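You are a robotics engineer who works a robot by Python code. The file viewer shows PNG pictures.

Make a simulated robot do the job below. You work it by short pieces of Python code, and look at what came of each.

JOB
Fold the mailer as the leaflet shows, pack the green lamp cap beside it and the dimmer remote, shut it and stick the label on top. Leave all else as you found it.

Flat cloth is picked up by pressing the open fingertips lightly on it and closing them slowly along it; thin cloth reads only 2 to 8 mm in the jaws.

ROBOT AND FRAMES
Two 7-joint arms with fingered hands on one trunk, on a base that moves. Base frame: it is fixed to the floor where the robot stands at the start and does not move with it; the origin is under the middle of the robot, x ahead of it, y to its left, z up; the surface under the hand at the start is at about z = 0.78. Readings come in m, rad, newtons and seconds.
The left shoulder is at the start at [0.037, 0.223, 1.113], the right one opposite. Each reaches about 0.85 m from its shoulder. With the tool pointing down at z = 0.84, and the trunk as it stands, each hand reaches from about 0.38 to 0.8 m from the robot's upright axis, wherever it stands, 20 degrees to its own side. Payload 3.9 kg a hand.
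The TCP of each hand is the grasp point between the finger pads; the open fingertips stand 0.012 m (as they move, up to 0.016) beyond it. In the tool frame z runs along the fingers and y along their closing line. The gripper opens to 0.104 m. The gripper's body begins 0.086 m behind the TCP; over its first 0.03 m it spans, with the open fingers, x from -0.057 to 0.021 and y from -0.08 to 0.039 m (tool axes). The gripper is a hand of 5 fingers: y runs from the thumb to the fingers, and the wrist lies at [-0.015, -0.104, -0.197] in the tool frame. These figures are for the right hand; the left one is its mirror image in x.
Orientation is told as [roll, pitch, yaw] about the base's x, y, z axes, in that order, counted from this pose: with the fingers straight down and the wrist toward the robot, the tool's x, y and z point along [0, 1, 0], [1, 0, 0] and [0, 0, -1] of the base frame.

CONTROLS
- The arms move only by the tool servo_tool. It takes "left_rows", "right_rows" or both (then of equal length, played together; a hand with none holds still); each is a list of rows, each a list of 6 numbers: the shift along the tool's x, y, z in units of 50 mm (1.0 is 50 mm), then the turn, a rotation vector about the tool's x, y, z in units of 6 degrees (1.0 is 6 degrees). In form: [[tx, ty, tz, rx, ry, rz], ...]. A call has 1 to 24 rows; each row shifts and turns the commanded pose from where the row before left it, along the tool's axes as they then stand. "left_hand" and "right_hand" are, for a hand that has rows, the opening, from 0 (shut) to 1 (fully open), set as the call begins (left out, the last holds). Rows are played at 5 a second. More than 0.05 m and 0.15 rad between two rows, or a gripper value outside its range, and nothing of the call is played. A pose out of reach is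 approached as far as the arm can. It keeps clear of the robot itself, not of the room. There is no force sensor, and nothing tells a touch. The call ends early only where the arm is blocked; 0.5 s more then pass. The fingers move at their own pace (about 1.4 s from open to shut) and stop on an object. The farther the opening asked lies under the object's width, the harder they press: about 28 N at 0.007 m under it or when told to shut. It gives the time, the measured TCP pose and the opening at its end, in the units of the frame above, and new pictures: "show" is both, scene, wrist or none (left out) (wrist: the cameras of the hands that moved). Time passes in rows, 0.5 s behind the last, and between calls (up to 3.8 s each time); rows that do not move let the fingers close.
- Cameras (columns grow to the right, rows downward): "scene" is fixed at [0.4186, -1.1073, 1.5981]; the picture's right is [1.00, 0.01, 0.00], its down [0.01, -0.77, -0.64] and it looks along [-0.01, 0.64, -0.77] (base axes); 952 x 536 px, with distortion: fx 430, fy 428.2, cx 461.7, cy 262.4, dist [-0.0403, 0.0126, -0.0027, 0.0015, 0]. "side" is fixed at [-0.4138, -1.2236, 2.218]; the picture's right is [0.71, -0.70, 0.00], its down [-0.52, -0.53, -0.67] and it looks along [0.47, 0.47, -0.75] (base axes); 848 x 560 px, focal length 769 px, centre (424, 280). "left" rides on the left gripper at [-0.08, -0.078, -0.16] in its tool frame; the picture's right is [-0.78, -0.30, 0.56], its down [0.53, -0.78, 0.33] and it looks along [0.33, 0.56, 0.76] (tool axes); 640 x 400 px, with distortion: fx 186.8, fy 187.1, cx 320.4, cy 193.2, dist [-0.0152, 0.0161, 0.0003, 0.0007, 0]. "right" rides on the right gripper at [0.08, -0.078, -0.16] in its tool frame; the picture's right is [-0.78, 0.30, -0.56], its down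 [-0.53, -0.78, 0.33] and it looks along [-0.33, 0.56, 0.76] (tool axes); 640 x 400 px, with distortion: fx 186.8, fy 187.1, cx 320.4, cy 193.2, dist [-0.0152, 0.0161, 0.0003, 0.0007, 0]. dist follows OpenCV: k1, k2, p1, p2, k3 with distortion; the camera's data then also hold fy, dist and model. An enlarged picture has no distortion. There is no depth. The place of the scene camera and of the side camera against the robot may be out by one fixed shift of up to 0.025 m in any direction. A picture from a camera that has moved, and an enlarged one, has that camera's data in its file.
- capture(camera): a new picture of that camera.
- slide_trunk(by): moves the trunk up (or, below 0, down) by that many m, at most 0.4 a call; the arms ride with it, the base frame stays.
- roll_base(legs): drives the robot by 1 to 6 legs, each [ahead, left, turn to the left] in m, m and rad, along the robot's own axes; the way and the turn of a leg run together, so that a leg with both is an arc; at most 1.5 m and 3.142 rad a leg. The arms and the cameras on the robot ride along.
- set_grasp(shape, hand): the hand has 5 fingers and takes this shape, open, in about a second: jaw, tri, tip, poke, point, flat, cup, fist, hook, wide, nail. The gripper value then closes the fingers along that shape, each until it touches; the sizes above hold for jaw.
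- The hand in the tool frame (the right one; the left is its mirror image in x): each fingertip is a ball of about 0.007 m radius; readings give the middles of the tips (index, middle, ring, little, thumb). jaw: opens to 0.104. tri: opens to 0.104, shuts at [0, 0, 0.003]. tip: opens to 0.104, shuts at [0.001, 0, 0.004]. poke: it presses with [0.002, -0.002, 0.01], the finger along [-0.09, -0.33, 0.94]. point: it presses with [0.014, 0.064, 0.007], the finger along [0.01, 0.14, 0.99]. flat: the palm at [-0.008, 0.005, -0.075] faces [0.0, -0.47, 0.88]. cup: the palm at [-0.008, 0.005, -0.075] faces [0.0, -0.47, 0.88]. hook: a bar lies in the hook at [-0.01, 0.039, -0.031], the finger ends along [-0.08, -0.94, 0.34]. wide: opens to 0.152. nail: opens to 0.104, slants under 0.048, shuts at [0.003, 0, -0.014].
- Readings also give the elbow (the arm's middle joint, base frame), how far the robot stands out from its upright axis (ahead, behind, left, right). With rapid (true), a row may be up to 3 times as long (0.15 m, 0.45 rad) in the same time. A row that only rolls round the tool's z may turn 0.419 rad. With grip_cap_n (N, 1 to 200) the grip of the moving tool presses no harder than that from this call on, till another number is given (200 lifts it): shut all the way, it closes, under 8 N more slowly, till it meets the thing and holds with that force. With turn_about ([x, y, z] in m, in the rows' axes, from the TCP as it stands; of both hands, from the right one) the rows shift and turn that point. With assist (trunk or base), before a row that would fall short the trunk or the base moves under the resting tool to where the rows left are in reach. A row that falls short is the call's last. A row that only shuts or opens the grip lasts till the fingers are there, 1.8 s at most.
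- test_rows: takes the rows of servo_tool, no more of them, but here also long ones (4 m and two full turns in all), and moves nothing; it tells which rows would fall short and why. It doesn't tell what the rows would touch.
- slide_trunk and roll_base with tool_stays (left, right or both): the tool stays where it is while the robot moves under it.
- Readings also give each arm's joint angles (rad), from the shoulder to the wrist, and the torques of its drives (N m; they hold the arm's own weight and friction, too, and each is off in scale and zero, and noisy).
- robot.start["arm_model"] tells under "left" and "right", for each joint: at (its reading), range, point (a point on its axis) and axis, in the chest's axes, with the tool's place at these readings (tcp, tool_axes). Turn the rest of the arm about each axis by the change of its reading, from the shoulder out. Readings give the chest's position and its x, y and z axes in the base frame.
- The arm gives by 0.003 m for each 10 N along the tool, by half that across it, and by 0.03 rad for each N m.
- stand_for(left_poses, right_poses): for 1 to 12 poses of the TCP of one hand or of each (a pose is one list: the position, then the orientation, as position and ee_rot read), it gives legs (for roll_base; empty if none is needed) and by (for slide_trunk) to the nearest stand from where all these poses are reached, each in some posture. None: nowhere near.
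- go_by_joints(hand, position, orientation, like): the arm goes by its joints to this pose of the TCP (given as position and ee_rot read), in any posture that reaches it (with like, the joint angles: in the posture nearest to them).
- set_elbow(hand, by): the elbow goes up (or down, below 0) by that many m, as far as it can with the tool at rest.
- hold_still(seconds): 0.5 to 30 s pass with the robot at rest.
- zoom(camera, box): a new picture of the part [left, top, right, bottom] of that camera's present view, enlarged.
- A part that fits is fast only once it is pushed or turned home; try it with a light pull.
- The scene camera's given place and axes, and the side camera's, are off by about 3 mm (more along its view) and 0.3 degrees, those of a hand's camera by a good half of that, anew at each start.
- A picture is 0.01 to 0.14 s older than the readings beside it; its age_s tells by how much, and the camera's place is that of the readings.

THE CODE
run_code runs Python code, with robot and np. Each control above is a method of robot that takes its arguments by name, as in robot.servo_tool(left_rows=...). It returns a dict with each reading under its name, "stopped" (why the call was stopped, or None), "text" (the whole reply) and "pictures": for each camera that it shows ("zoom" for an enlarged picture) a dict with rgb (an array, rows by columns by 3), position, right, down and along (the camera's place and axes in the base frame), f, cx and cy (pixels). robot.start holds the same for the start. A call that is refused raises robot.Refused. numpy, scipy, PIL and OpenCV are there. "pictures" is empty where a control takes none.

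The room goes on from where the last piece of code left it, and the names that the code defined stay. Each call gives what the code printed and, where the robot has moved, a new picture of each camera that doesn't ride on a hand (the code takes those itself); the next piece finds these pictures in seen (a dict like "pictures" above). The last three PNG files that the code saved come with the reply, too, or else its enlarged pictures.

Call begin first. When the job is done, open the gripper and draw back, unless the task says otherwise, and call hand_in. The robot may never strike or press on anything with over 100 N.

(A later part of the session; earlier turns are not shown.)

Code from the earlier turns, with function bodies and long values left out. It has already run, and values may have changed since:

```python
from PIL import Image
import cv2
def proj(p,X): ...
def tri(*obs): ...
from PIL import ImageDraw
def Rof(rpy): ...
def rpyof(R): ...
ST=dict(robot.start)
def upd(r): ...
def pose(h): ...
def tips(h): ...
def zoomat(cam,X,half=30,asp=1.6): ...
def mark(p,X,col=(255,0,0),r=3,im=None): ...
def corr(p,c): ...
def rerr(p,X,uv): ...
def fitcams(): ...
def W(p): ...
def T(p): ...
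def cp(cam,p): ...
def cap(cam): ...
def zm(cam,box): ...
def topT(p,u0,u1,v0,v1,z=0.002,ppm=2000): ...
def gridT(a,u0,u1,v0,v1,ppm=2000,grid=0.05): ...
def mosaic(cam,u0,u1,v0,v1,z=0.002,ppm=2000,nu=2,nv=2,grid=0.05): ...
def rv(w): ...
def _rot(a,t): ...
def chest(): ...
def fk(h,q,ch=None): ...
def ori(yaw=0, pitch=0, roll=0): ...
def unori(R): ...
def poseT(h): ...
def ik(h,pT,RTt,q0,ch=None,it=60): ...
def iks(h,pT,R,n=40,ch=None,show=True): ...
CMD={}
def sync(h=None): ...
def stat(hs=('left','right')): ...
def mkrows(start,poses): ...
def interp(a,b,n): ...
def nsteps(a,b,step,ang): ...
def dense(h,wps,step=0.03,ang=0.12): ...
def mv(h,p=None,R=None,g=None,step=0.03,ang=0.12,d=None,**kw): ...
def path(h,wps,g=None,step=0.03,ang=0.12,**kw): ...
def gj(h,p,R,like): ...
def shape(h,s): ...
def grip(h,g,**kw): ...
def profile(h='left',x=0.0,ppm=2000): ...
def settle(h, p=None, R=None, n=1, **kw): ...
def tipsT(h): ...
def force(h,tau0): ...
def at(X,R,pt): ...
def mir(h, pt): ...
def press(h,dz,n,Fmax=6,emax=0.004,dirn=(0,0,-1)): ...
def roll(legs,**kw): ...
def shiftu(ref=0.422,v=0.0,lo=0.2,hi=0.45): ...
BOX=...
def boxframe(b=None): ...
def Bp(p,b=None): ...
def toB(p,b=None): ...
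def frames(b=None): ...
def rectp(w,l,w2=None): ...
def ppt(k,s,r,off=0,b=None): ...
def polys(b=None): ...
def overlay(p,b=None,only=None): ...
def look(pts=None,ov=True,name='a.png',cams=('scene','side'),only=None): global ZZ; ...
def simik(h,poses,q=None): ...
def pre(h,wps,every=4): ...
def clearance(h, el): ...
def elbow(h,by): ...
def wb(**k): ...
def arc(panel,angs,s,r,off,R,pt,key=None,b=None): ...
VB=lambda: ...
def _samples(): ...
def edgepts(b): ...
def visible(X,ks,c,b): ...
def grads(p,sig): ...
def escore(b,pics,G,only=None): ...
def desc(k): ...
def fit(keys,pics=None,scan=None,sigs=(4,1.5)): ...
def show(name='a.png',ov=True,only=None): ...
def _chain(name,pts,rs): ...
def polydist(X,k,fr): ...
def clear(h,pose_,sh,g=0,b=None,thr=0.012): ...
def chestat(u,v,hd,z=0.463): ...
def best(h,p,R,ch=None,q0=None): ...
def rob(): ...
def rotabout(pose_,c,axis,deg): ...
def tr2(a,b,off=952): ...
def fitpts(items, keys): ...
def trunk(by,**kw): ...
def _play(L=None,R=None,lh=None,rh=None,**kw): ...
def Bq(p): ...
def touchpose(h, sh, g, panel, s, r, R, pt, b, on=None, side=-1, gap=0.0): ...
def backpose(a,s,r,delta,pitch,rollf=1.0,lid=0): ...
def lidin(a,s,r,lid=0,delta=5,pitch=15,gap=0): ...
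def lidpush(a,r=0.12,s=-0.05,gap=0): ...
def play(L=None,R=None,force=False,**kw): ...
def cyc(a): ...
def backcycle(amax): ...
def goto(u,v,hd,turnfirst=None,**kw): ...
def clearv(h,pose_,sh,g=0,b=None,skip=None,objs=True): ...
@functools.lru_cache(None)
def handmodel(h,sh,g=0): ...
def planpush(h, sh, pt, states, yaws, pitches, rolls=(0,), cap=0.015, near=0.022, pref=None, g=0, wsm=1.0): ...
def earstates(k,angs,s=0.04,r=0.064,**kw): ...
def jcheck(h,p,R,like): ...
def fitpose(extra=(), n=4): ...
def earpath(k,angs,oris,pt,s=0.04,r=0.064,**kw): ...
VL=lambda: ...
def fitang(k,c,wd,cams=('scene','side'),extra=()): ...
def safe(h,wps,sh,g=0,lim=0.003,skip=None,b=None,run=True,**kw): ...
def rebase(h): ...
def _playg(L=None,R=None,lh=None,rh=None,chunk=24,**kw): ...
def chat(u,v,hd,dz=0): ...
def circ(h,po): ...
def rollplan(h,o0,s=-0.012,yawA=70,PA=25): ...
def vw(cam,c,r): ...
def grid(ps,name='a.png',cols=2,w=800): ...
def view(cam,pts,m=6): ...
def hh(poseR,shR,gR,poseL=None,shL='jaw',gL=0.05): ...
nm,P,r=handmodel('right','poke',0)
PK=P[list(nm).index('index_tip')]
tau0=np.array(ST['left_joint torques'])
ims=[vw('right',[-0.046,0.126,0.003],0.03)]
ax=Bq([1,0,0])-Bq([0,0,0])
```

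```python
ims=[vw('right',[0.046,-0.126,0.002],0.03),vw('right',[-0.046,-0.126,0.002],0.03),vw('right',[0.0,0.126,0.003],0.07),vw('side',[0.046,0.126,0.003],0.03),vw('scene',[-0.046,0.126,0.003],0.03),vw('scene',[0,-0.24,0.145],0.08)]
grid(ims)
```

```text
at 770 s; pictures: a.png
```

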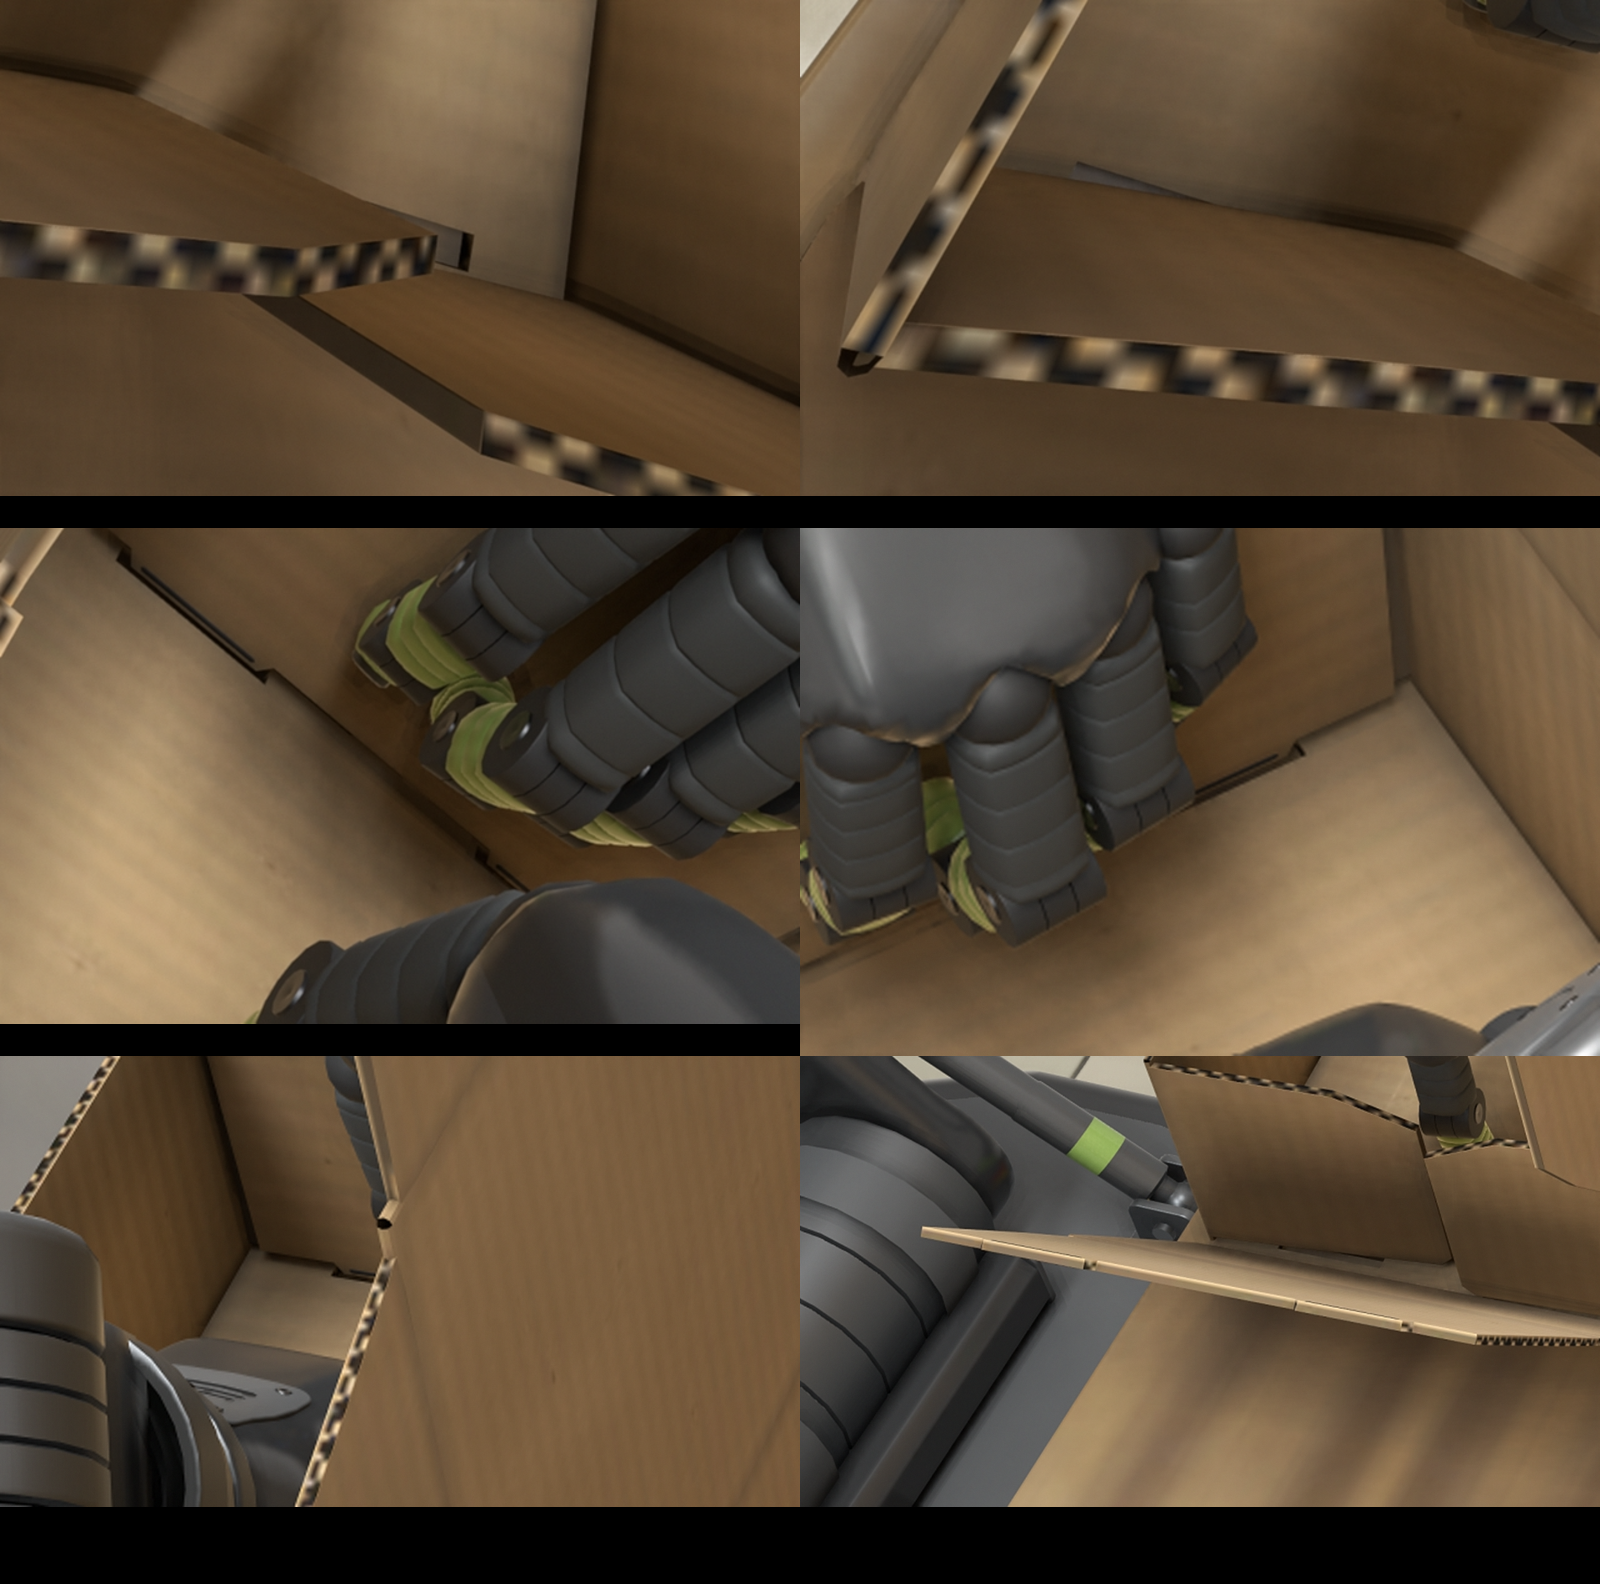

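```python
ims=[]
for g in(0.045,0.08,0.11,0.14):
    mv('left',d=[0,0,-0.001],g=g);mv('left')
    print(g,((poseT('left')[0]-CMD['left'][0])*1000).round(1),force('left',tau0).round(1),round(ST['left_width'],4),toB(tipsT('left'))[[0,1,4]].round(4).tolist())
    ims.append(vw('right',[-0.046,0.126,0.003],0.03))
grid(ims)
```

```text
0.045 [0.4 1.5 6.2] [  0.7   0.  -10. ] 0.0106 [[-0.0187, 0.1224, 0.0241], [-0.0016, 0.1215, 0.0263], [-0.0138, 0.1403, 0.0304]]
0.08 [-0.7  1.   4. ] [ 1.4  0.  -9. ] 0.0111 [[-0.0202, 0.1209, 0.0211], [-0.003, 0.1209, 0.022], [-0.014, 0.1403, 0.0269]]
0.11 [0.5 1.  0.4] [-0.5  2.6 -0.6] 0.0128 [[-0.0189, 0.1201, 0.0152], [-0.0019, 0.1196, 0.0176], [-0.0122, 0.1425, 0.0234]]
0.14 [0.4 1.6 1. ] [-0.6  2.1 -1.4] 0.0138 [[-0.0184, 0.1192, 0.0154], [-0.0019, 0.1199, 0.0169], [-0.0144, 0.1417, 0.022]]
at 775 s; pictures: scene, side, a.png
```

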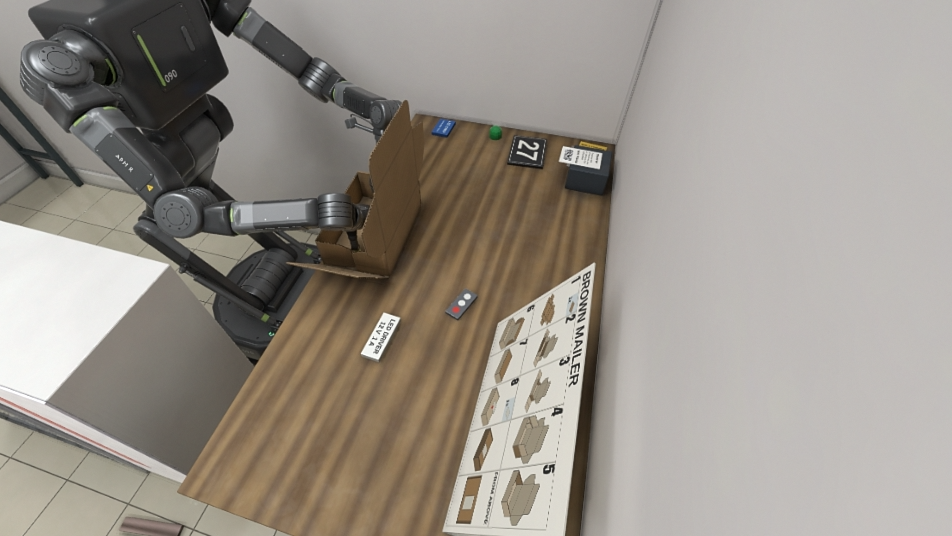

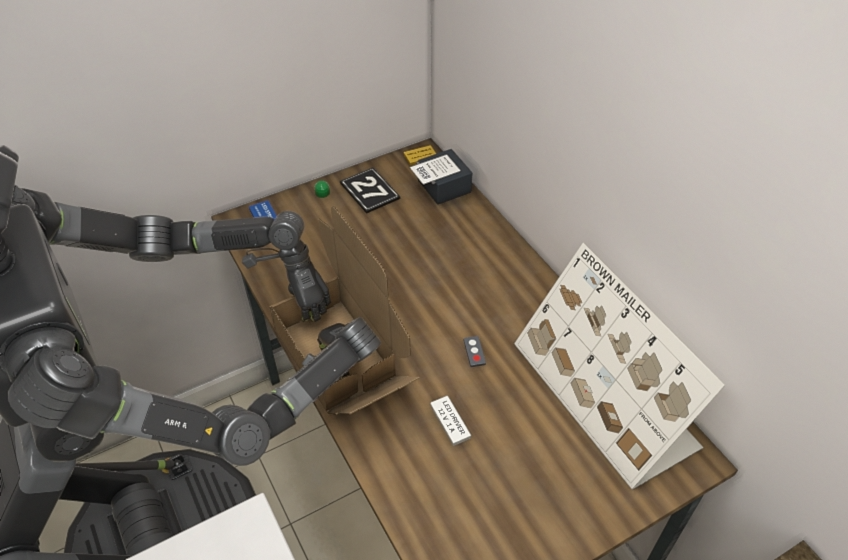

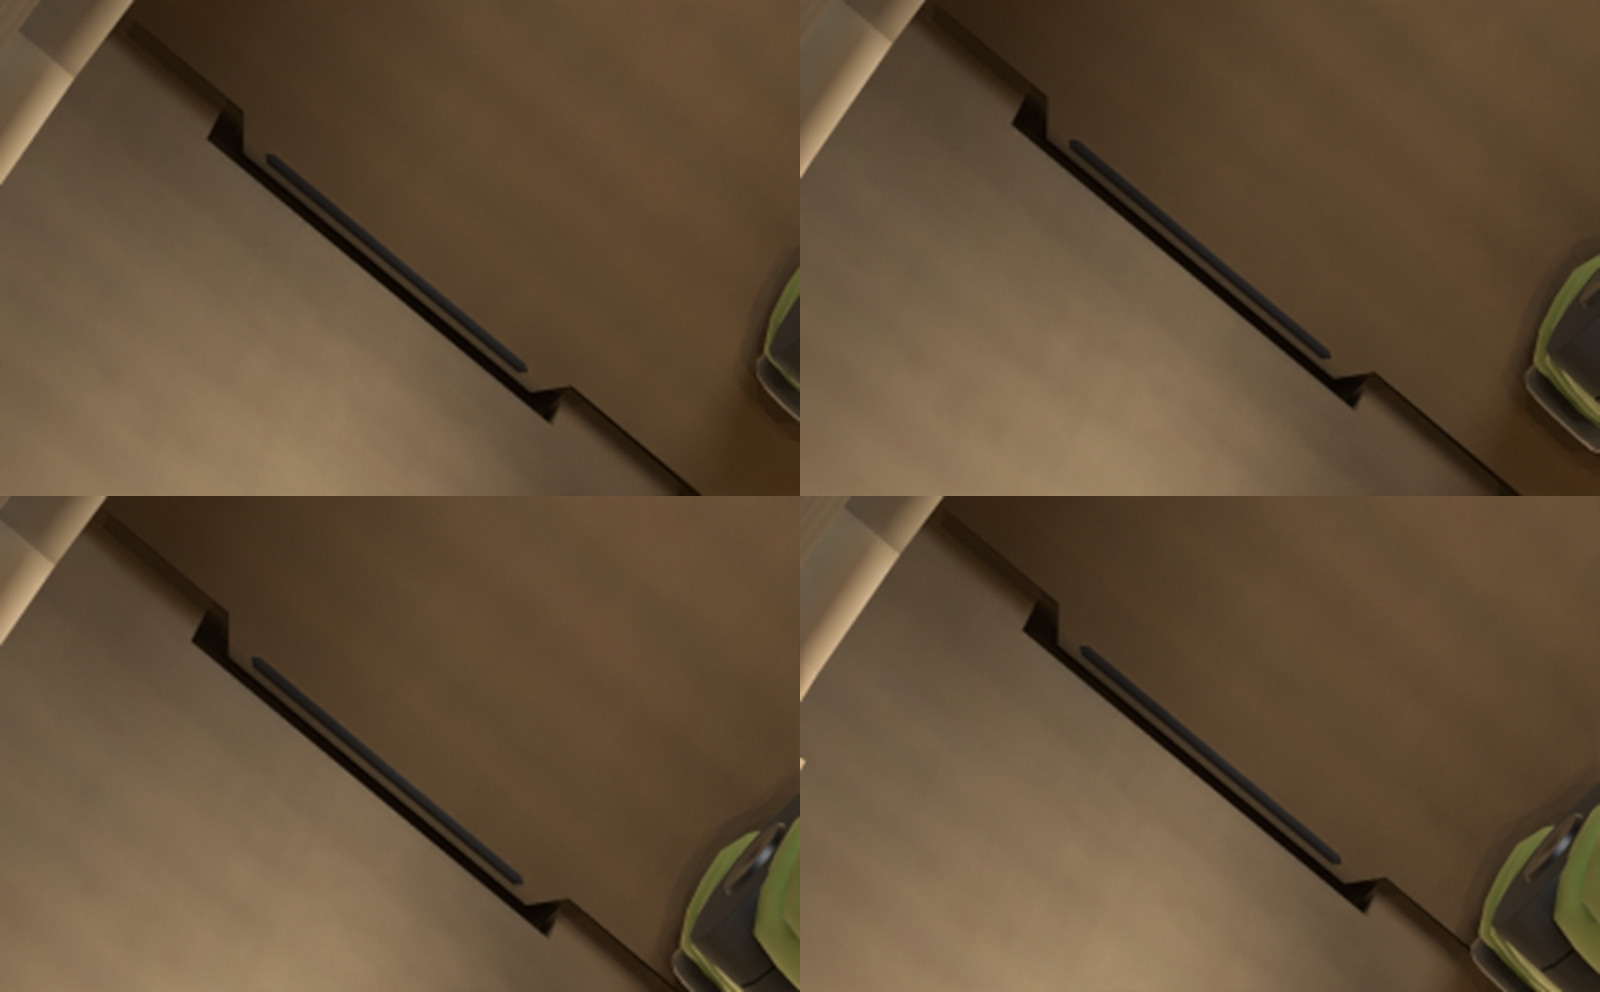

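```python
ims=[]
for g in(0.18,0.26):
    mv('left',d=[0,0,0.001],g=g);mv('left')
    print(g,((poseT('left')[0]-CMD['left'][0])*1000).round(1),force('left',tau0).round(1),round(ST['left_width'],4),toB(tipsT('left'))[[0,1,2,3,4]].round(4).tolist())
    ims.append(vw('right',[-0.046,0.126,0.003],0.03))
grid(ims)
```

```text
0.18 [-0.3  0.8  0.4] [-0.6  3.6  0.3] 0.0164 [[-0.0186, 0.1161, 0.0132], [-0.0032, 0.1161, 0.0146], [0.0142, 0.1161, 0.0179], [0.0298, 0.1098, 0.0291], [-0.0135, 0.1469, 0.0226]]
0.26 [ 0.4 -0.6  0.2] [-0.4  3.1 -0.1] 0.0275 [[-0.019, 0.1105, 0.0142], [-0.0013, 0.11, 0.0149], [0.0144, 0.1091, 0.0179], [0.031, 0.1046, 0.0294], [-0.013, 0.1517, 0.0251]]
at 778 s; pictures: scene, side, a.png
```

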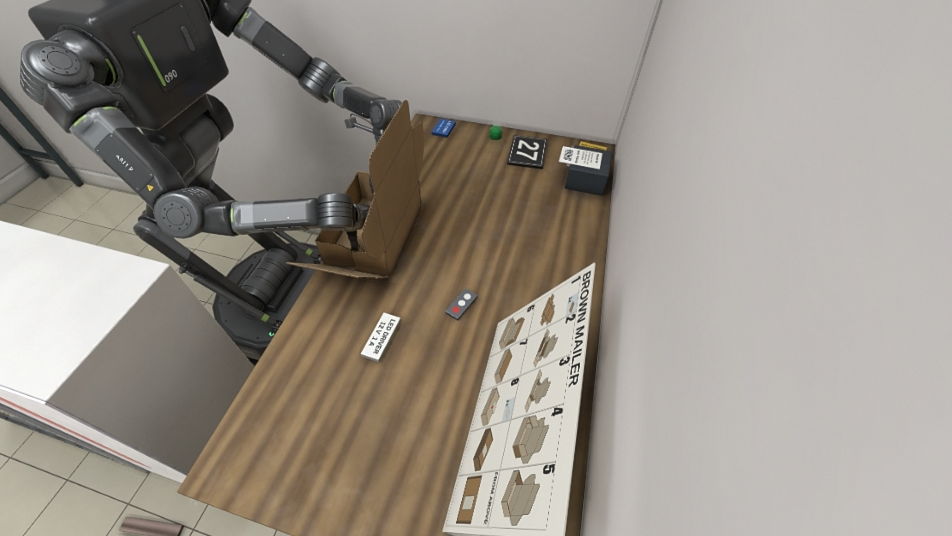

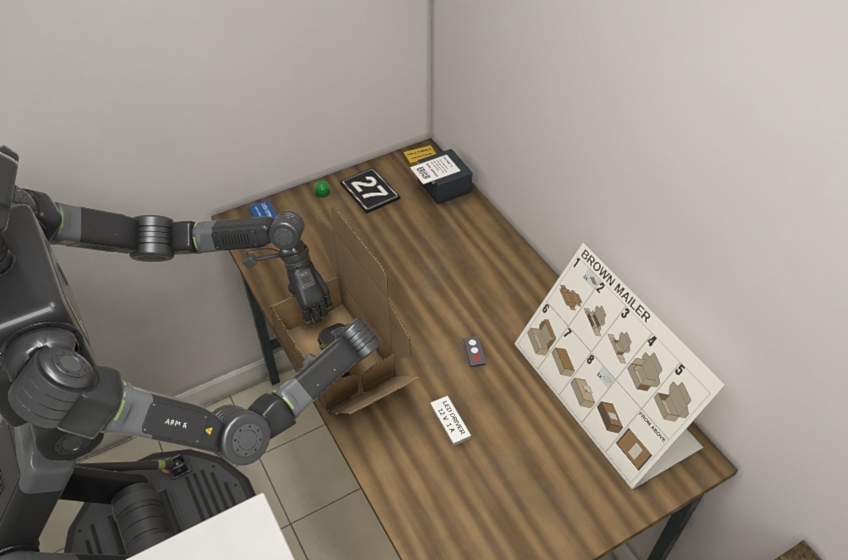

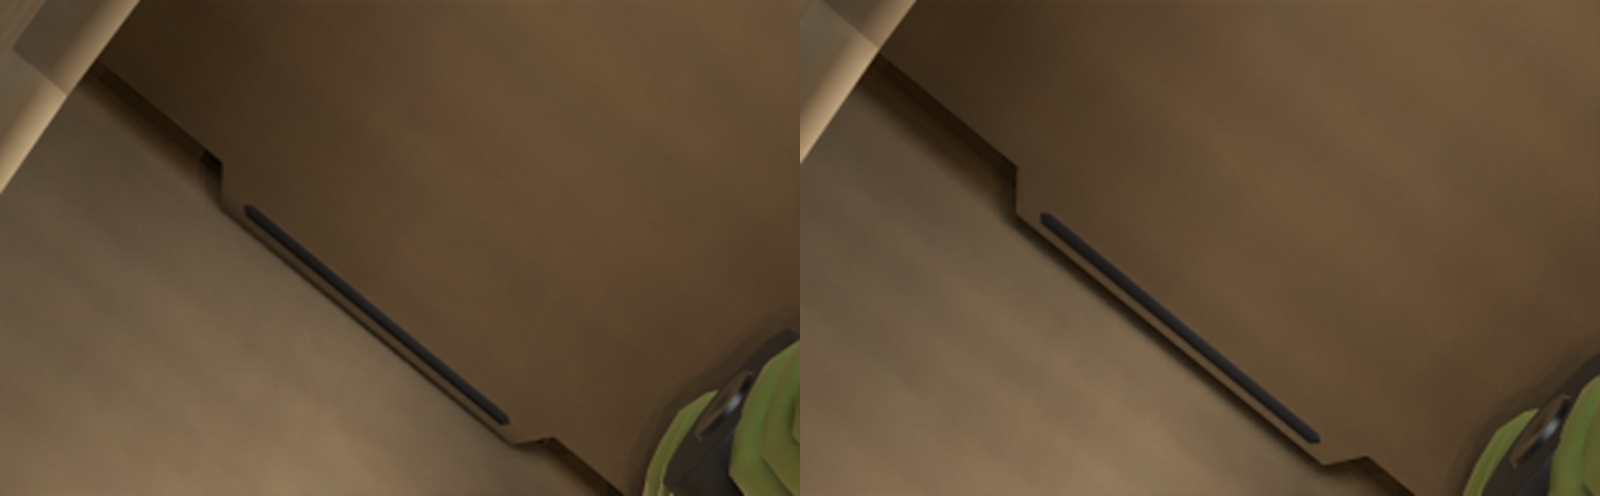

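```python
c=tipsT('left')[[0,1]].mean(0)
po=rotabout(CMD['left'],c,ax,-8.5);mv('left',po[0]+[0,0,0.006],po[1],ang=0.05)
print(toB(tipsT('left'))[[0,1,4]].round(4).tolist())
ey=Bq([0,1,0])-Bq([0,0,0])
def tabview(u=-0.060,v=0.125,cam='right',r=0.011): return vw(cam,[u,v,0.003],r)
ims=[]
for dv in(0.004,0.002,0.001,0.001,0.001,0.001,0.001,0.001,0.001):
    mv('left',d=ey*dv+[0,0,-0.0004]);mv('left')
    print(((poseT('left')[0]-CMD['left'][0])*1000).round(1),force('left',tau0).round(1),toB(tipsT('left'))[[0,1,4]].round(4).tolist())
    ims.append(tabview())
grid(ims,cols=3,w=600)
```

```text
[[-0.0201, 0.1117, 0.0197], [-0.0018, 0.1116, 0.0203], [-0.0139, 0.154, 0.0246]]
[0.5 0.1 0. ] [-1.4  4.9  0.2] [[-0.0189, 0.1151, 0.0194], [-0.0023, 0.1154, 0.0202], [-0.0127, 0.1575, 0.0243]]
[-1.   0.8 -0.6] [-1.5  4.8  0.2] [[-0.0204, 0.1179, 0.0184], [-0.0033, 0.1174, 0.0177], [-0.0143, 0.1603, 0.0233]]
[-0.2  1.4 -0.3] [-2.   5.4  0.5] [[-0.0196, 0.1189, 0.0197], [-0.0025, 0.1189, 0.0176], [-0.0134, 0.1618, 0.0232]]
[-0.3 -0.1  0.7] [-1.6  4.9 -0.2] [[-0.0197, 0.1195, 0.0195], [-0.0025, 0.1188, 0.0188], [-0.0136, 0.1613, 0.0238]]
[0.3 0.8 0.5] [-1.2  4.8  0.4] [[-0.0195, 0.1199, 0.0182], [-0.0021, 0.1206, 0.0182], [-0.013, 0.1632, 0.0232]]
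[-0.7 -1.8 -0.4] [-1.4  5.5  0.6] [[-0.0206, 0.1183, 0.0169], [-0.0032, 0.119, 0.0169], [-0.0141, 0.1617, 0.0219]]
[-1.  -2.5  0.4] [-1.5  7.3 -0.3] [[-0.0209, 0.1186, 0.0173], [-0.0017, 0.1196, 0.0178], [-0.0143, 0.1619, 0.0223]]
[-0.4 -1.6  2. ] [-2.7  8.6  0. ] [[-0.0203, 0.1204, 0.0185], [-0.0024, 0.121, 0.019], [-0.0137, 0.1638, 0.0234]]
[-0.7 -2.   2.3] [-2.2  9.9 -0.8] [[-0.0206, 0.1211, 0.0184], [-0.0013, 0.1218, 0.0187], [-0.014, 0.1644, 0.0233]]
at 789 s; pictures: scene, side, a.png
```

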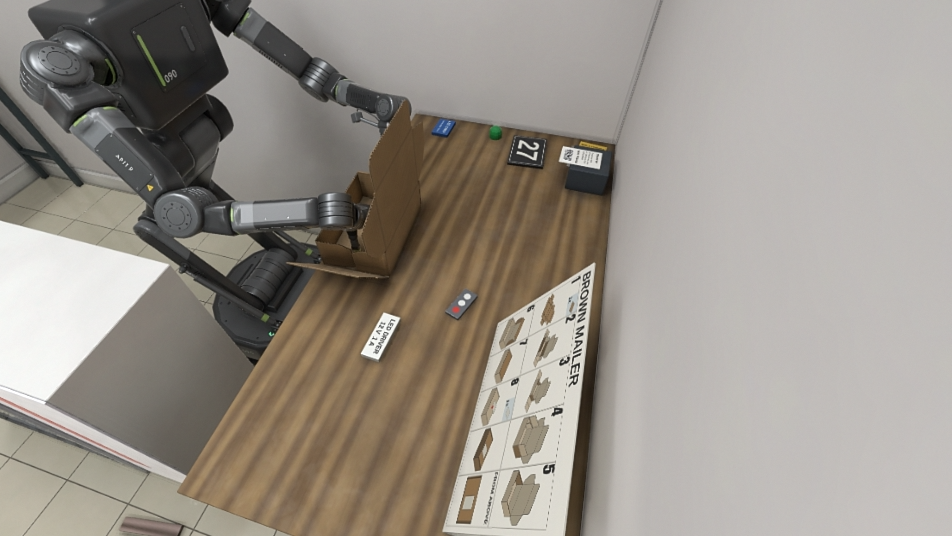

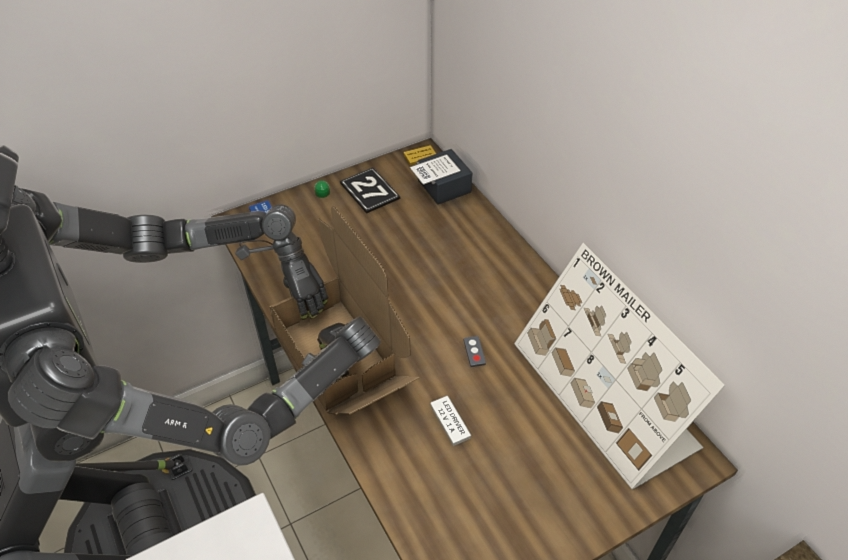

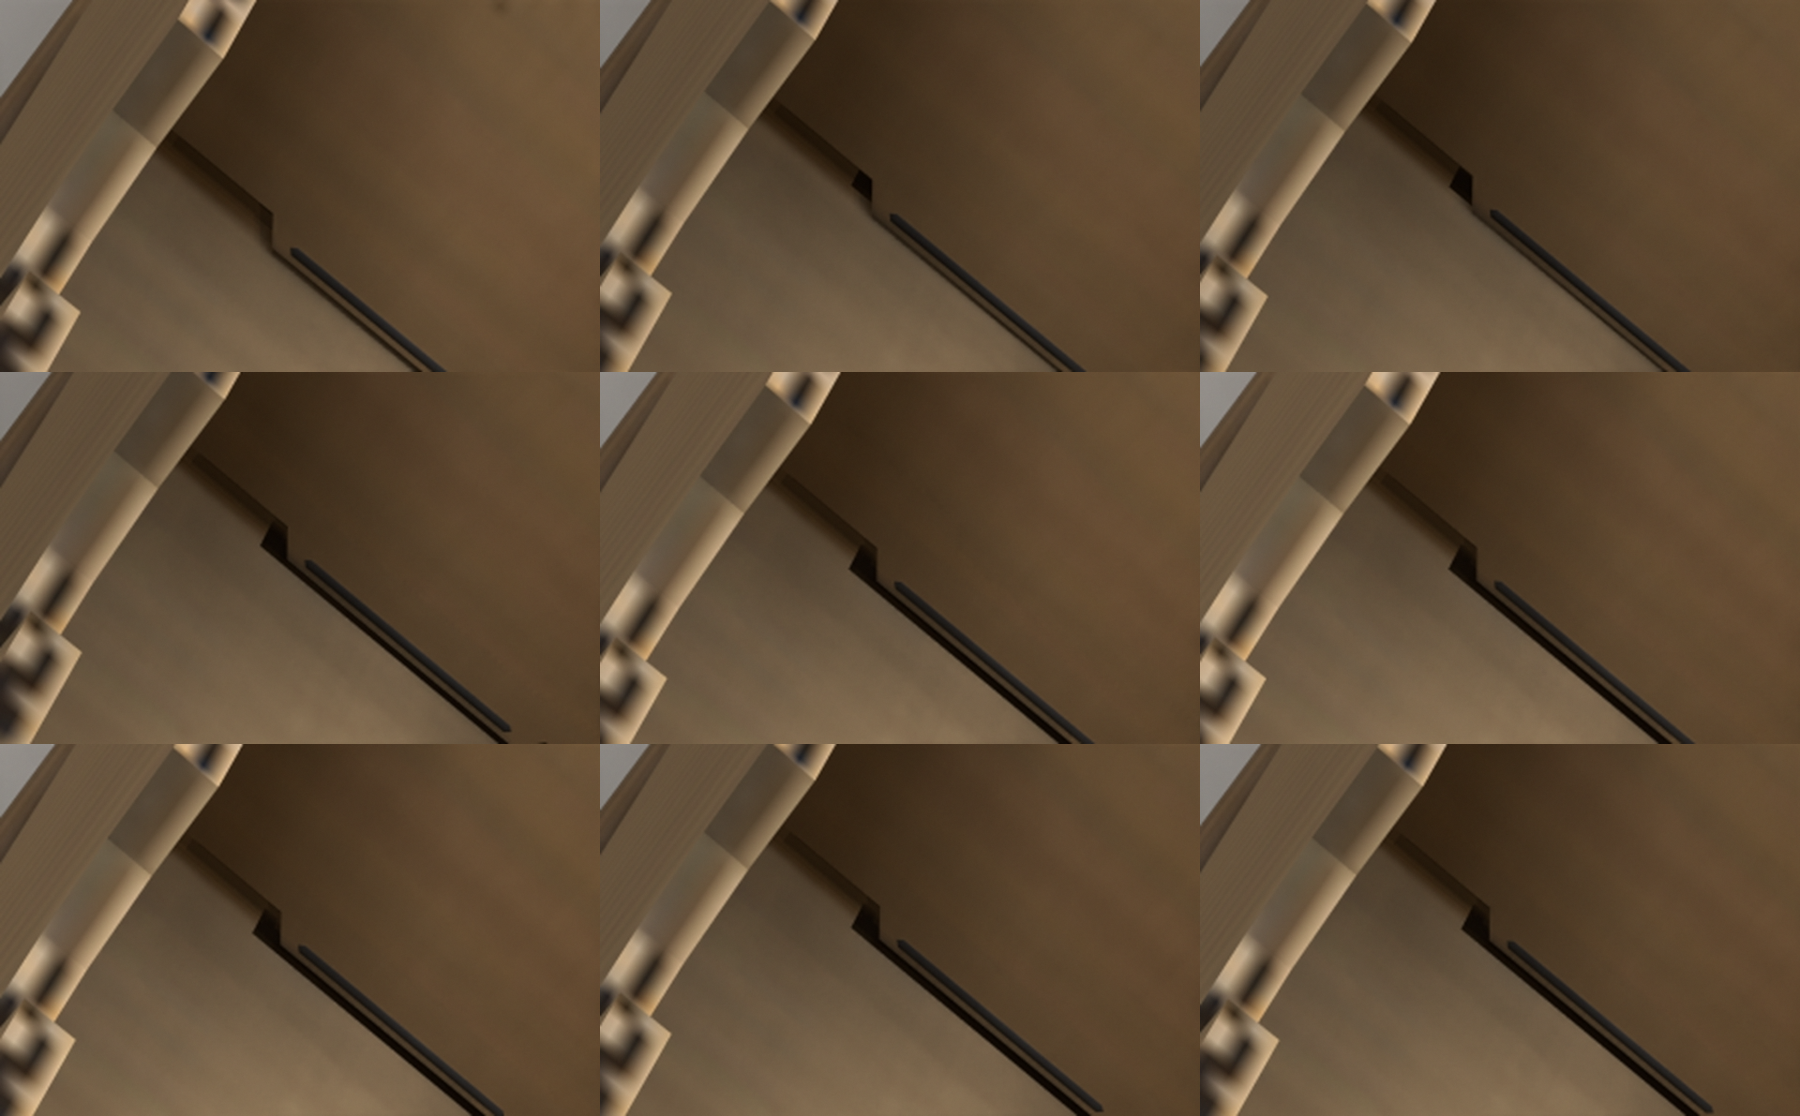

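```python
mv('left',d=-ey*0.0125,g=0.08,step=0.003);mv('left')
print(((poseT('left')[0]-CMD['left'][0])*1000).round(1),force('left',tau0).round(1),ST['left_width'],toB(tipsT('left'))[[0,1,4]].round(4).tolist())
mv('right',d=[0,0,0.02],step=0.005)
Rv=ori(10,40,0);camt=np.array([0.08,-0.078,-0.16])
pv=at(Bq([-0.29,0.125,0.115]),Rv,camt);print(pv[0],clear('right',pv,'jaw',0.3,thr=0.03),hh(pv,'jaw',0.3))
wps=[(Bq([-0.02,-0.035,0.13]),ori(88,0,0)),(Bq([-0.14,-0.02,0.13]),ori(50,15,0)),(pv[0]+[0,0,0.04],ori(20,33,0)),pv]
pre('right',wps);print([hh(w,'jaw',0.7)[0] for w in dense('right',wps)])
```

```text
[-0.8  4.8 -2. ] [-0.3 -0.2  0.5] 0.0156 [[-0.0186, 0.1229, 0.0158], [-0.0036, 0.1229, 0.0154], [-0.0151, 0.1404, 0.0202]]
[-0.2155 -0.0557  0.0426] F/middle:-2 (67, 'middle', 'index')
0 [ 0.77  0.29 -0.58  1.15  1.2  -1.47 -1.19] e0.000 el [-0.38 -0.36  0.22] wr [-0.09 -0.26  0.25]
4 [ 0.72  0.39 -0.5   1.51  1.2  -1.52 -0.85] e0.000 el [-0.4  -0.39  0.22] wr [-0.14 -0.27  0.32]
8 [ 0.28  0.48 -0.35  2.08  0.92 -1.27 -0.35] e0.000 el [-0.51 -0.42  0.16] wr [-0.28 -0.27  0.3 ]
12 [-0.04  0.24 -0.39  2.2   0.32 -0.99 -0.11] e0.000 el [-0.61 -0.34  0.12] wr [-0.36 -0.21  0.24]
16 [-0.32 -0.18 -0.38  1.98 -0.29 -0.44  0.01] e0.000 el [-0.7  -0.21  0.13] wr [-0.41 -0.12  0.16]
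17 [-0.39 -0.31 -0.3   1.88 -0.42 -0.21  0.03] e0.000 el [-0.71 -0.17  0.15] wr [-0.42 -0.11  0.13]
[50, 50, 55, 64, 67, 73, 79, 87, 98, 110, 98, 86, 75, 64, 55, 46, 48, 53]
at 793 s; pictures: scene, side
```

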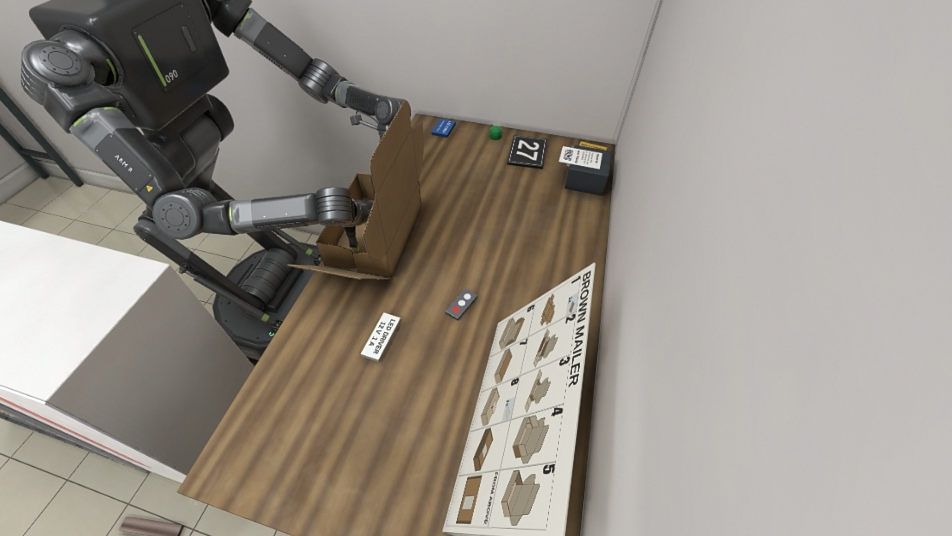

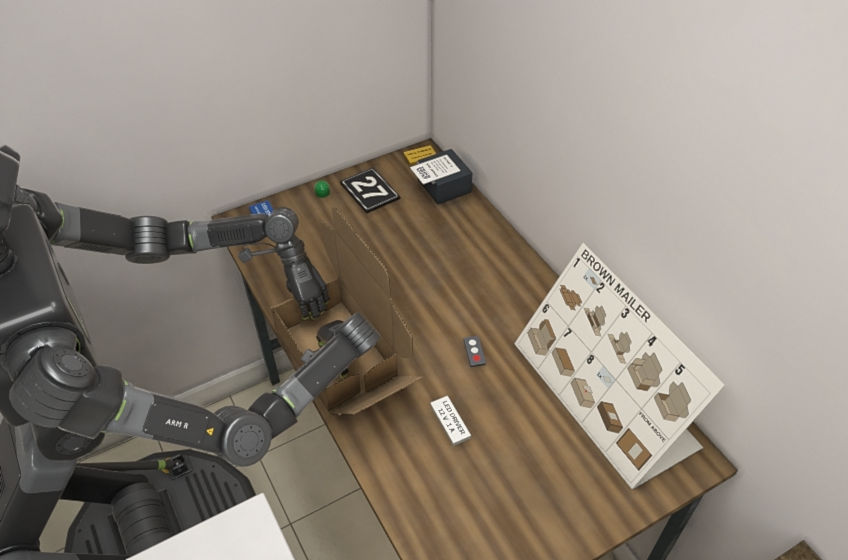

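```python
BOX['v']-=0.004;look();fitpose();show()
cal=np.array([-0.33,0.56,0.76]);cr=np.array([-0.78,0.30,-0.56]);cd=np.array([-0.53,-0.78,0.33])
res=[]
for cpos in([-0.25,0.125,0.13],[-0.28,0.125,0.13]):
  for yw in(20,35,50,65):
    for pt_ in(20,30,40,50):
      for ro in(0,-20,-40):
        R=ori(yw,pt_,ro);po=at(Bq(cpos),R,camt);d=R.T@(Bq([-0.082,0.128,0.09])-Bq(cpos))
        x,y=d@cr/(d@cal),d@cd/(d@cal);c=clearv('right',po,'jaw',0.3);h_=hh(po,'jaw',0.3)[0]
        if d@cal>0 and abs(x)<1.3 and abs(y)<0.8 and c>0.012 and h_>30: res.append((cpos[0],yw,pt_,ro,round(x,2),round(y,2),round(c*1000),h_,(po[0]+R@[-0.015,-0.104,-0.197]).round(2).tolist()))
for r in res: print(r)
```

```text
pose {'u': -0.0922, 'v': -0.122, 'yaw': 2.9} 534
(-0.25, 20, 30, -40, np.float64(-0.42), np.float64(-0.52), 16, 90, [-0.39, -0.08, 0.19])
(-0.25, 20, 40, -40, np.float64(-0.61), np.float64(-0.43), 28, 98, [-0.4, -0.08, 0.18])
(-0.25, 20, 50, -40, np.float64(-0.81), np.float64(-0.32), 38, 108, [-0.41, -0.08, 0.17])
(-0.25, 35, 40, -40, np.float64(-0.44), np.float64(-0.15), 13, 49, [-0.38, -0.09, 0.18])
(-0.25, 35, 50, -40, np.float64(-0.58), np.float64(-0.04), 29, 62, [-0.39, -0.1, 0.17])
(-0.25, 65, 30, 0, np.float64(0.66), np.float64(0.48), 15, 44, [-0.28, -0.09, 0.15])
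(-0.28, 20, 20, -40, np.float64(-0.19), np.float64(-0.6), 23, 106, [-0.41, -0.08, 0.21])
(-0.28, 20, 30, -40, np.float64(-0.38), np.float64(-0.53), 28, 111, [-0.42, -0.08, 0.19])
(-0.28, 20, 40, -40, np.float64(-0.56), np.float64(-0.44), 44, 116, [-0.43, -0.08, 0.18])
(-0.28, 20, 50, -20, np.float64(-0.42), np.float64(-0.08), 22, 67, [-0.42, -0.11, 0.15])
(-0.28, 20, 50, -40, np.float64(-0.76), np.float64(-0.33), 60, 125, [-0.44, -0.09, 0.17])
(-0.28, 35, 30, -40, np.float64(-0.25), np.float64(-0.24), 16, 63, [-0.41, -0.09, 0.19])
(-0.28, 35, 40, -40, np.float64(-0.4), np.float64(-0.16), 29, 68, [-0.41, -0.1, 0.18])
(-0.28, 35, 50, -40, np.float64(-0.54), np.float64(-0.06), 39, 80, [-0.42, -0.1, 0.17])
(-0.28, 50, 40, 0, np.float64(0.38), np.float64(0.29), 24, 39, [-0.33, -0.11, 0.14])
(-0.28, 50, 40, -40, np.float64(-0.27), np.float64(0.08), 16, 40, [-0.39, -0.1, 0.18])
(-0.28, 50, 50, -40, np.float64(-0.38), np.float64(0.17), 30, 50, [-0.4, -0.11, 0.17])
(-0.28, 65, 20, 0, np.float64(0.78), np.float64(0.37), 20, 71, [-0.31, -0.08, 0.16])
(-0.28, 65, 20, -20, np.float64(0.33), np.float64(0.31), 16, 41, [-0.33, -0.09, 0.18])
(-0.28, 65, 30, 0, np.float64(0.7), np.float64(0.46), 36, 51, [-0.31, -0.09, 0.15])
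at 793 s; pictures: a.png
```

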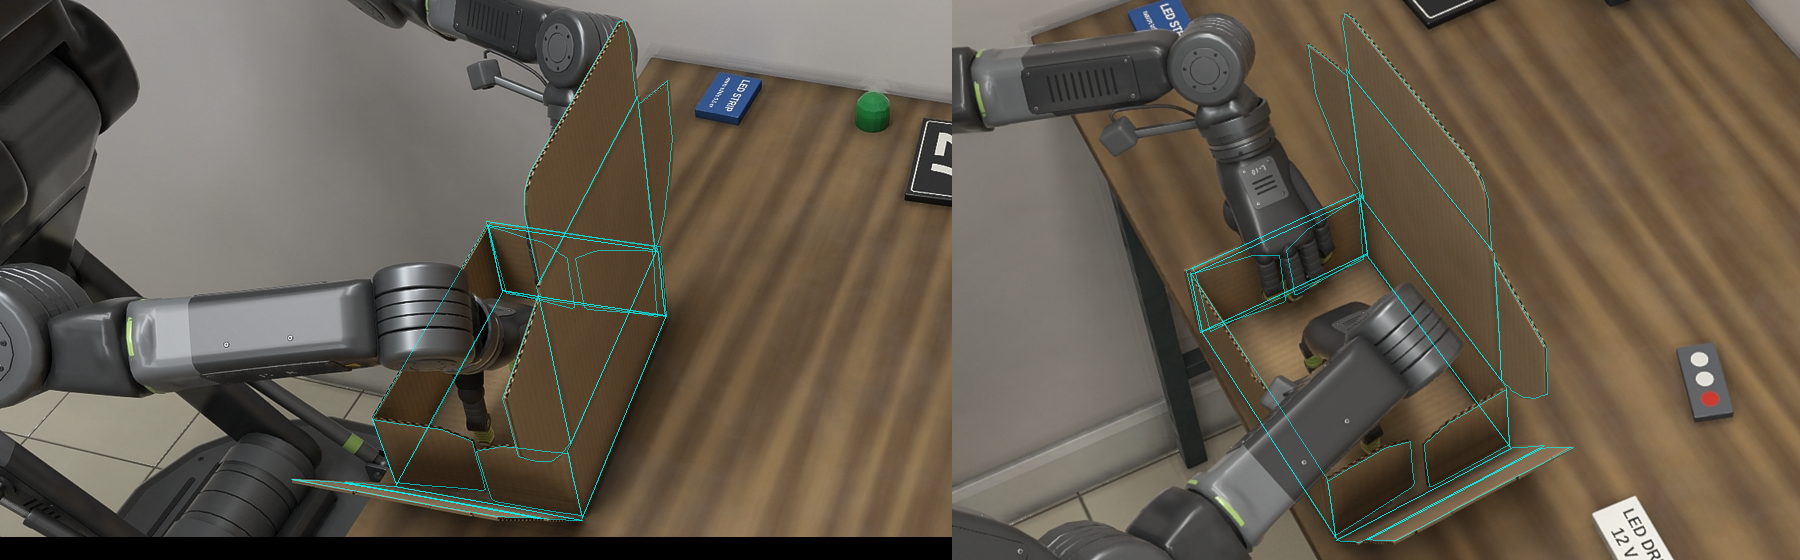

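```python
pv=at(Bq([-0.27,0.125,0.125]),ori(30,40,-40),camt);print(pv[0])
wps=[(Bq([-0.02,-0.035,0.13]),ori(88,0,0)),(Bq([-0.14,-0.0,0.135]),ori(55,15,-15)),(pv[0]+[0,0,0.05],ori(35,33,-32)),pv]
pre('right',wps);hc=[hh(w,'jaw',0.4)[0] for w in dense('right',wps)];print(hc);assert min(hc)>25
grip('right',0.4)
safe('right',wps,'jaw',0.4,chunk=3)
z=vw('right',[-0.082,0.128,0.088],0.012);z2=vw('right',[-0.082,0.128,0.05],0.06)
grid([z,z2],w=950);stat()
```

```text
[-0.1947 -0.1     0.1206]
0 [ 0.77  0.29 -0.58  1.14  1.2  -1.47 -1.19] e0.000 el [-0.38 -0.36  0.22] wr [-0.09 -0.26  0.25]
4 [ 0.71  0.39 -0.51  1.53  1.17 -1.5  -0.87] e0.000 el [-0.4  -0.39  0.22] wr [-0.14 -0.26  0.33]
8 [ 0.27  0.47 -0.44  2.17  0.7  -1.24 -0.37] e0.000 el [-0.52 -0.41  0.16] wr [-0.31 -0.24  0.3 ]
12 [ 0.03  0.26 -0.51  2.31  0.   -1.09 -0.17] e0.000 el [-0.58 -0.35  0.12] wr [-0.38 -0.19  0.28]
16 [-0.2  -0.06 -0.55  2.13 -0.82 -0.68  0.09] e0.000 el [-0.66 -0.24  0.12] wr [-0.41 -0.11  0.22]
17 [-0.32 -0.22 -0.46  1.99 -1.23 -0.44  0.36] e0.000 el [-0.69 -0.19  0.14] wr [-0.41 -0.09  0.18]
[56, 57, 66, 77, 76, 79, 82, 88, 98, 110, 108, 106, 102, 98, 95, 94, 82, 72]
l p[-0.1122  0.0139  0.0226] o[-87.9  -5.    0.1] w0.0116 el[-0.38  0.23  0.21] q[ 0.74  0.19 -0.62  1.14  1.02 -1.42 -1.09] err[ 0.8  1.6 -1.2] 0.1deg
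r p[-0.1958 -0.1015  0.1196] o[ 29.9  40.1 -39.9] w0.0419 el[-0.38 -0.39  0.24] q[ 0.87  0.42 -1.82  2.   -0.72 -1.74  1.23] err[-1.2 -1.5 -1. ] 0.1deg
at 810 s; pictures: scene, side, a.png
```

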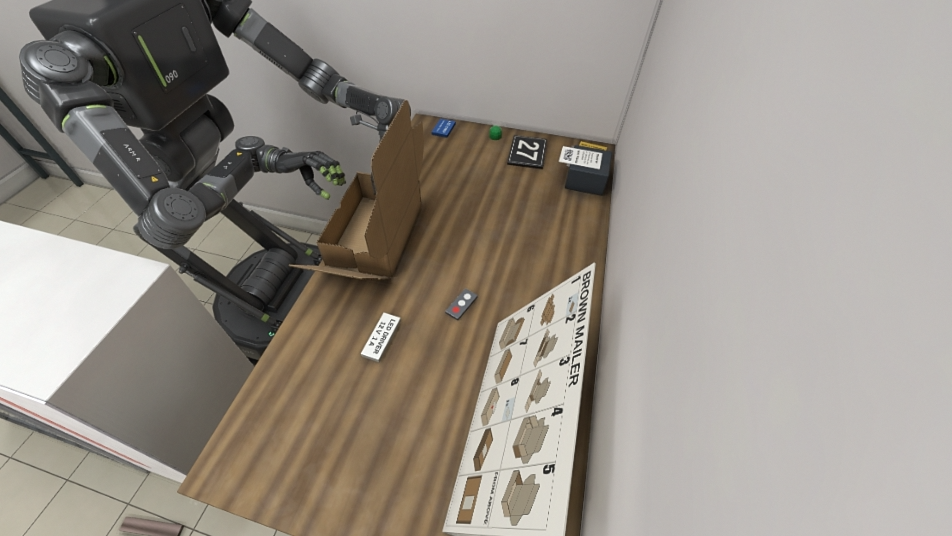

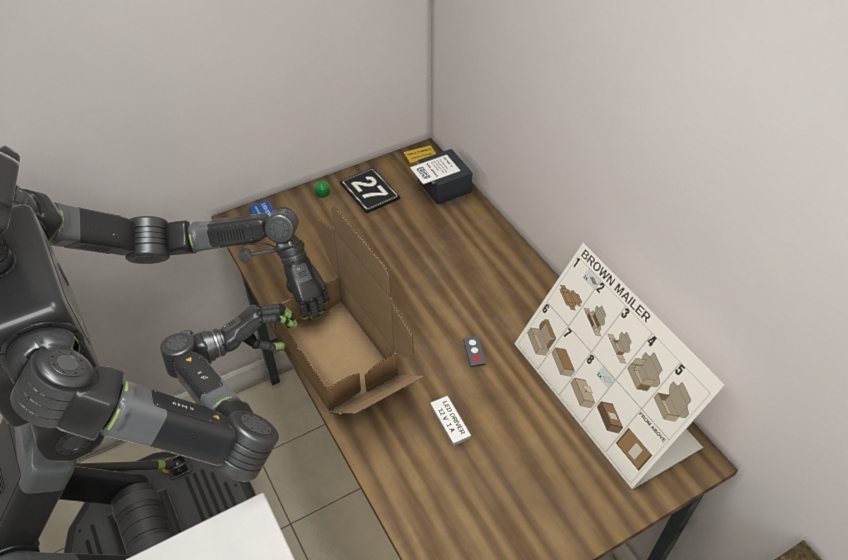

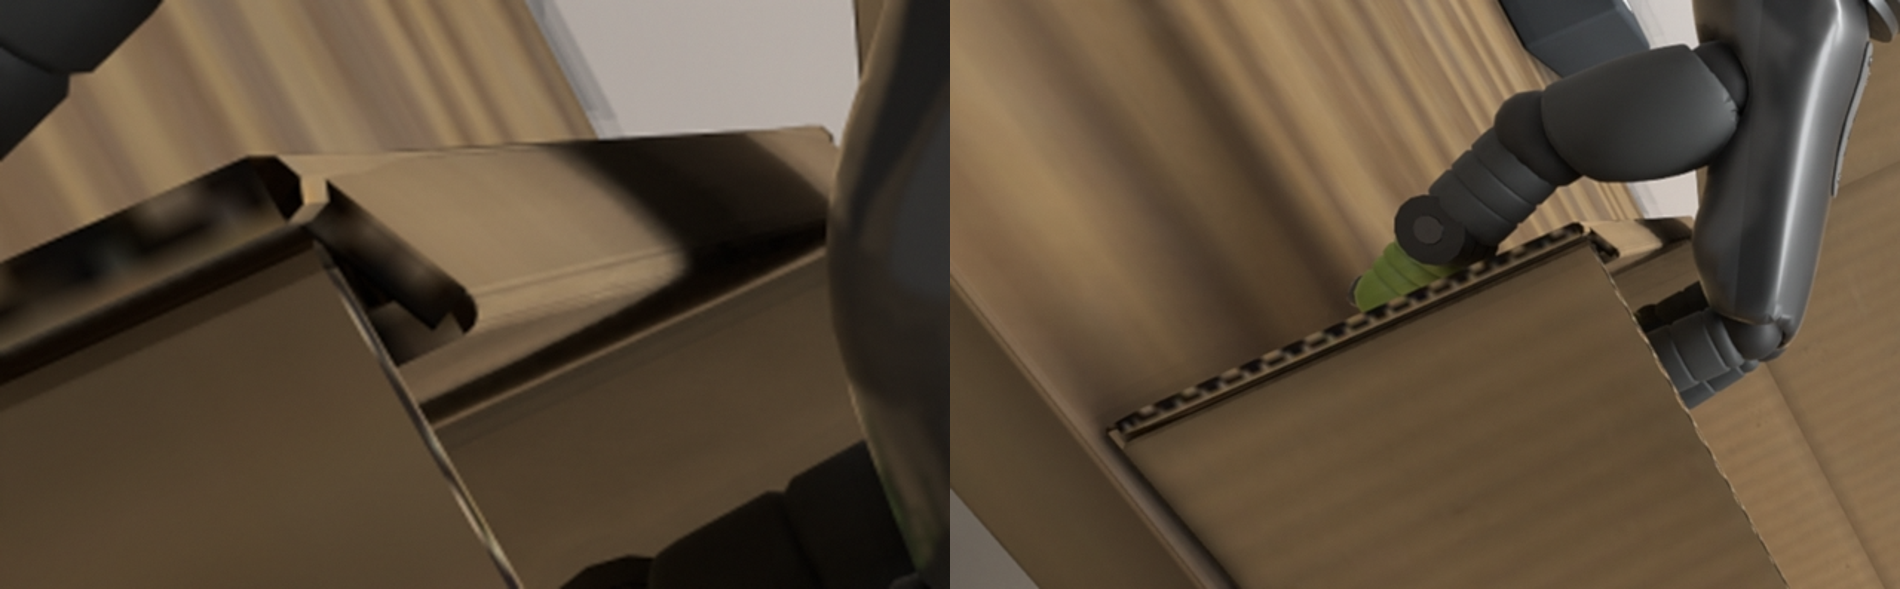

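```python
def rect(p,u,v0,v1,z0,z1,ppm=30000):
    vs=np.arange(v1,v0,-1/ppm);zs=np.arange(z1,z0,-1/ppm);V,Z_=np.meshgrid(vs,zs)
    X=Bq(np.c_[np.full(V.size,u),V.ravel(),Z_.ravel()]);uv=proj(p,W(X)).reshape(*V.shape,2).astype(np.float32)
    a=cv2.remap(p['rgb'].astype(np.uint8),uv[...,0],uv[...,1],cv2.INTER_CUBIC);a=(255*(a/255.)**0.55).astype(np.uint8)
    im=Image.fromarray(a);d=ImageDraw.Draw(im,'RGBA')
    for v in np.arange(np.ceil(v0*200)/200,v1,0.005): x=(v1-v)*ppm;d.line([x,0,x,im.height],fill=(0,255,255,70));d.text((x+2,2),'%.0f'%(v*1000))
    for z_ in np.arange(np.ceil(z0*200)/200,z1,0.005): y=(z1-z_)*ppm;d.line([0,y,im.width,y],fill=(0,255,255,70));d.text((2,y+2),'%.0f'%(z_*1000))
    return np.array(im)
import cv2
Image.fromarray(rect(z,-0.083,0.112,0.14,0.076,0.1,35000)).save('a.png')
print(polys(wb(u=0,v=0,yaw=0,F=90,B=90,eFL=90))['eFL'])
```

```text
[[-0.0865  0.13    0.0046]
 [-0.0075  0.13    0.0046]
 [-0.0045  0.13    0.0076]
 [-0.0045  0.13    0.0706]
 [-0.0285  0.13    0.0826]
 [-0.0865  0.13    0.0866]]
at 810 s; pictures: a.png
```

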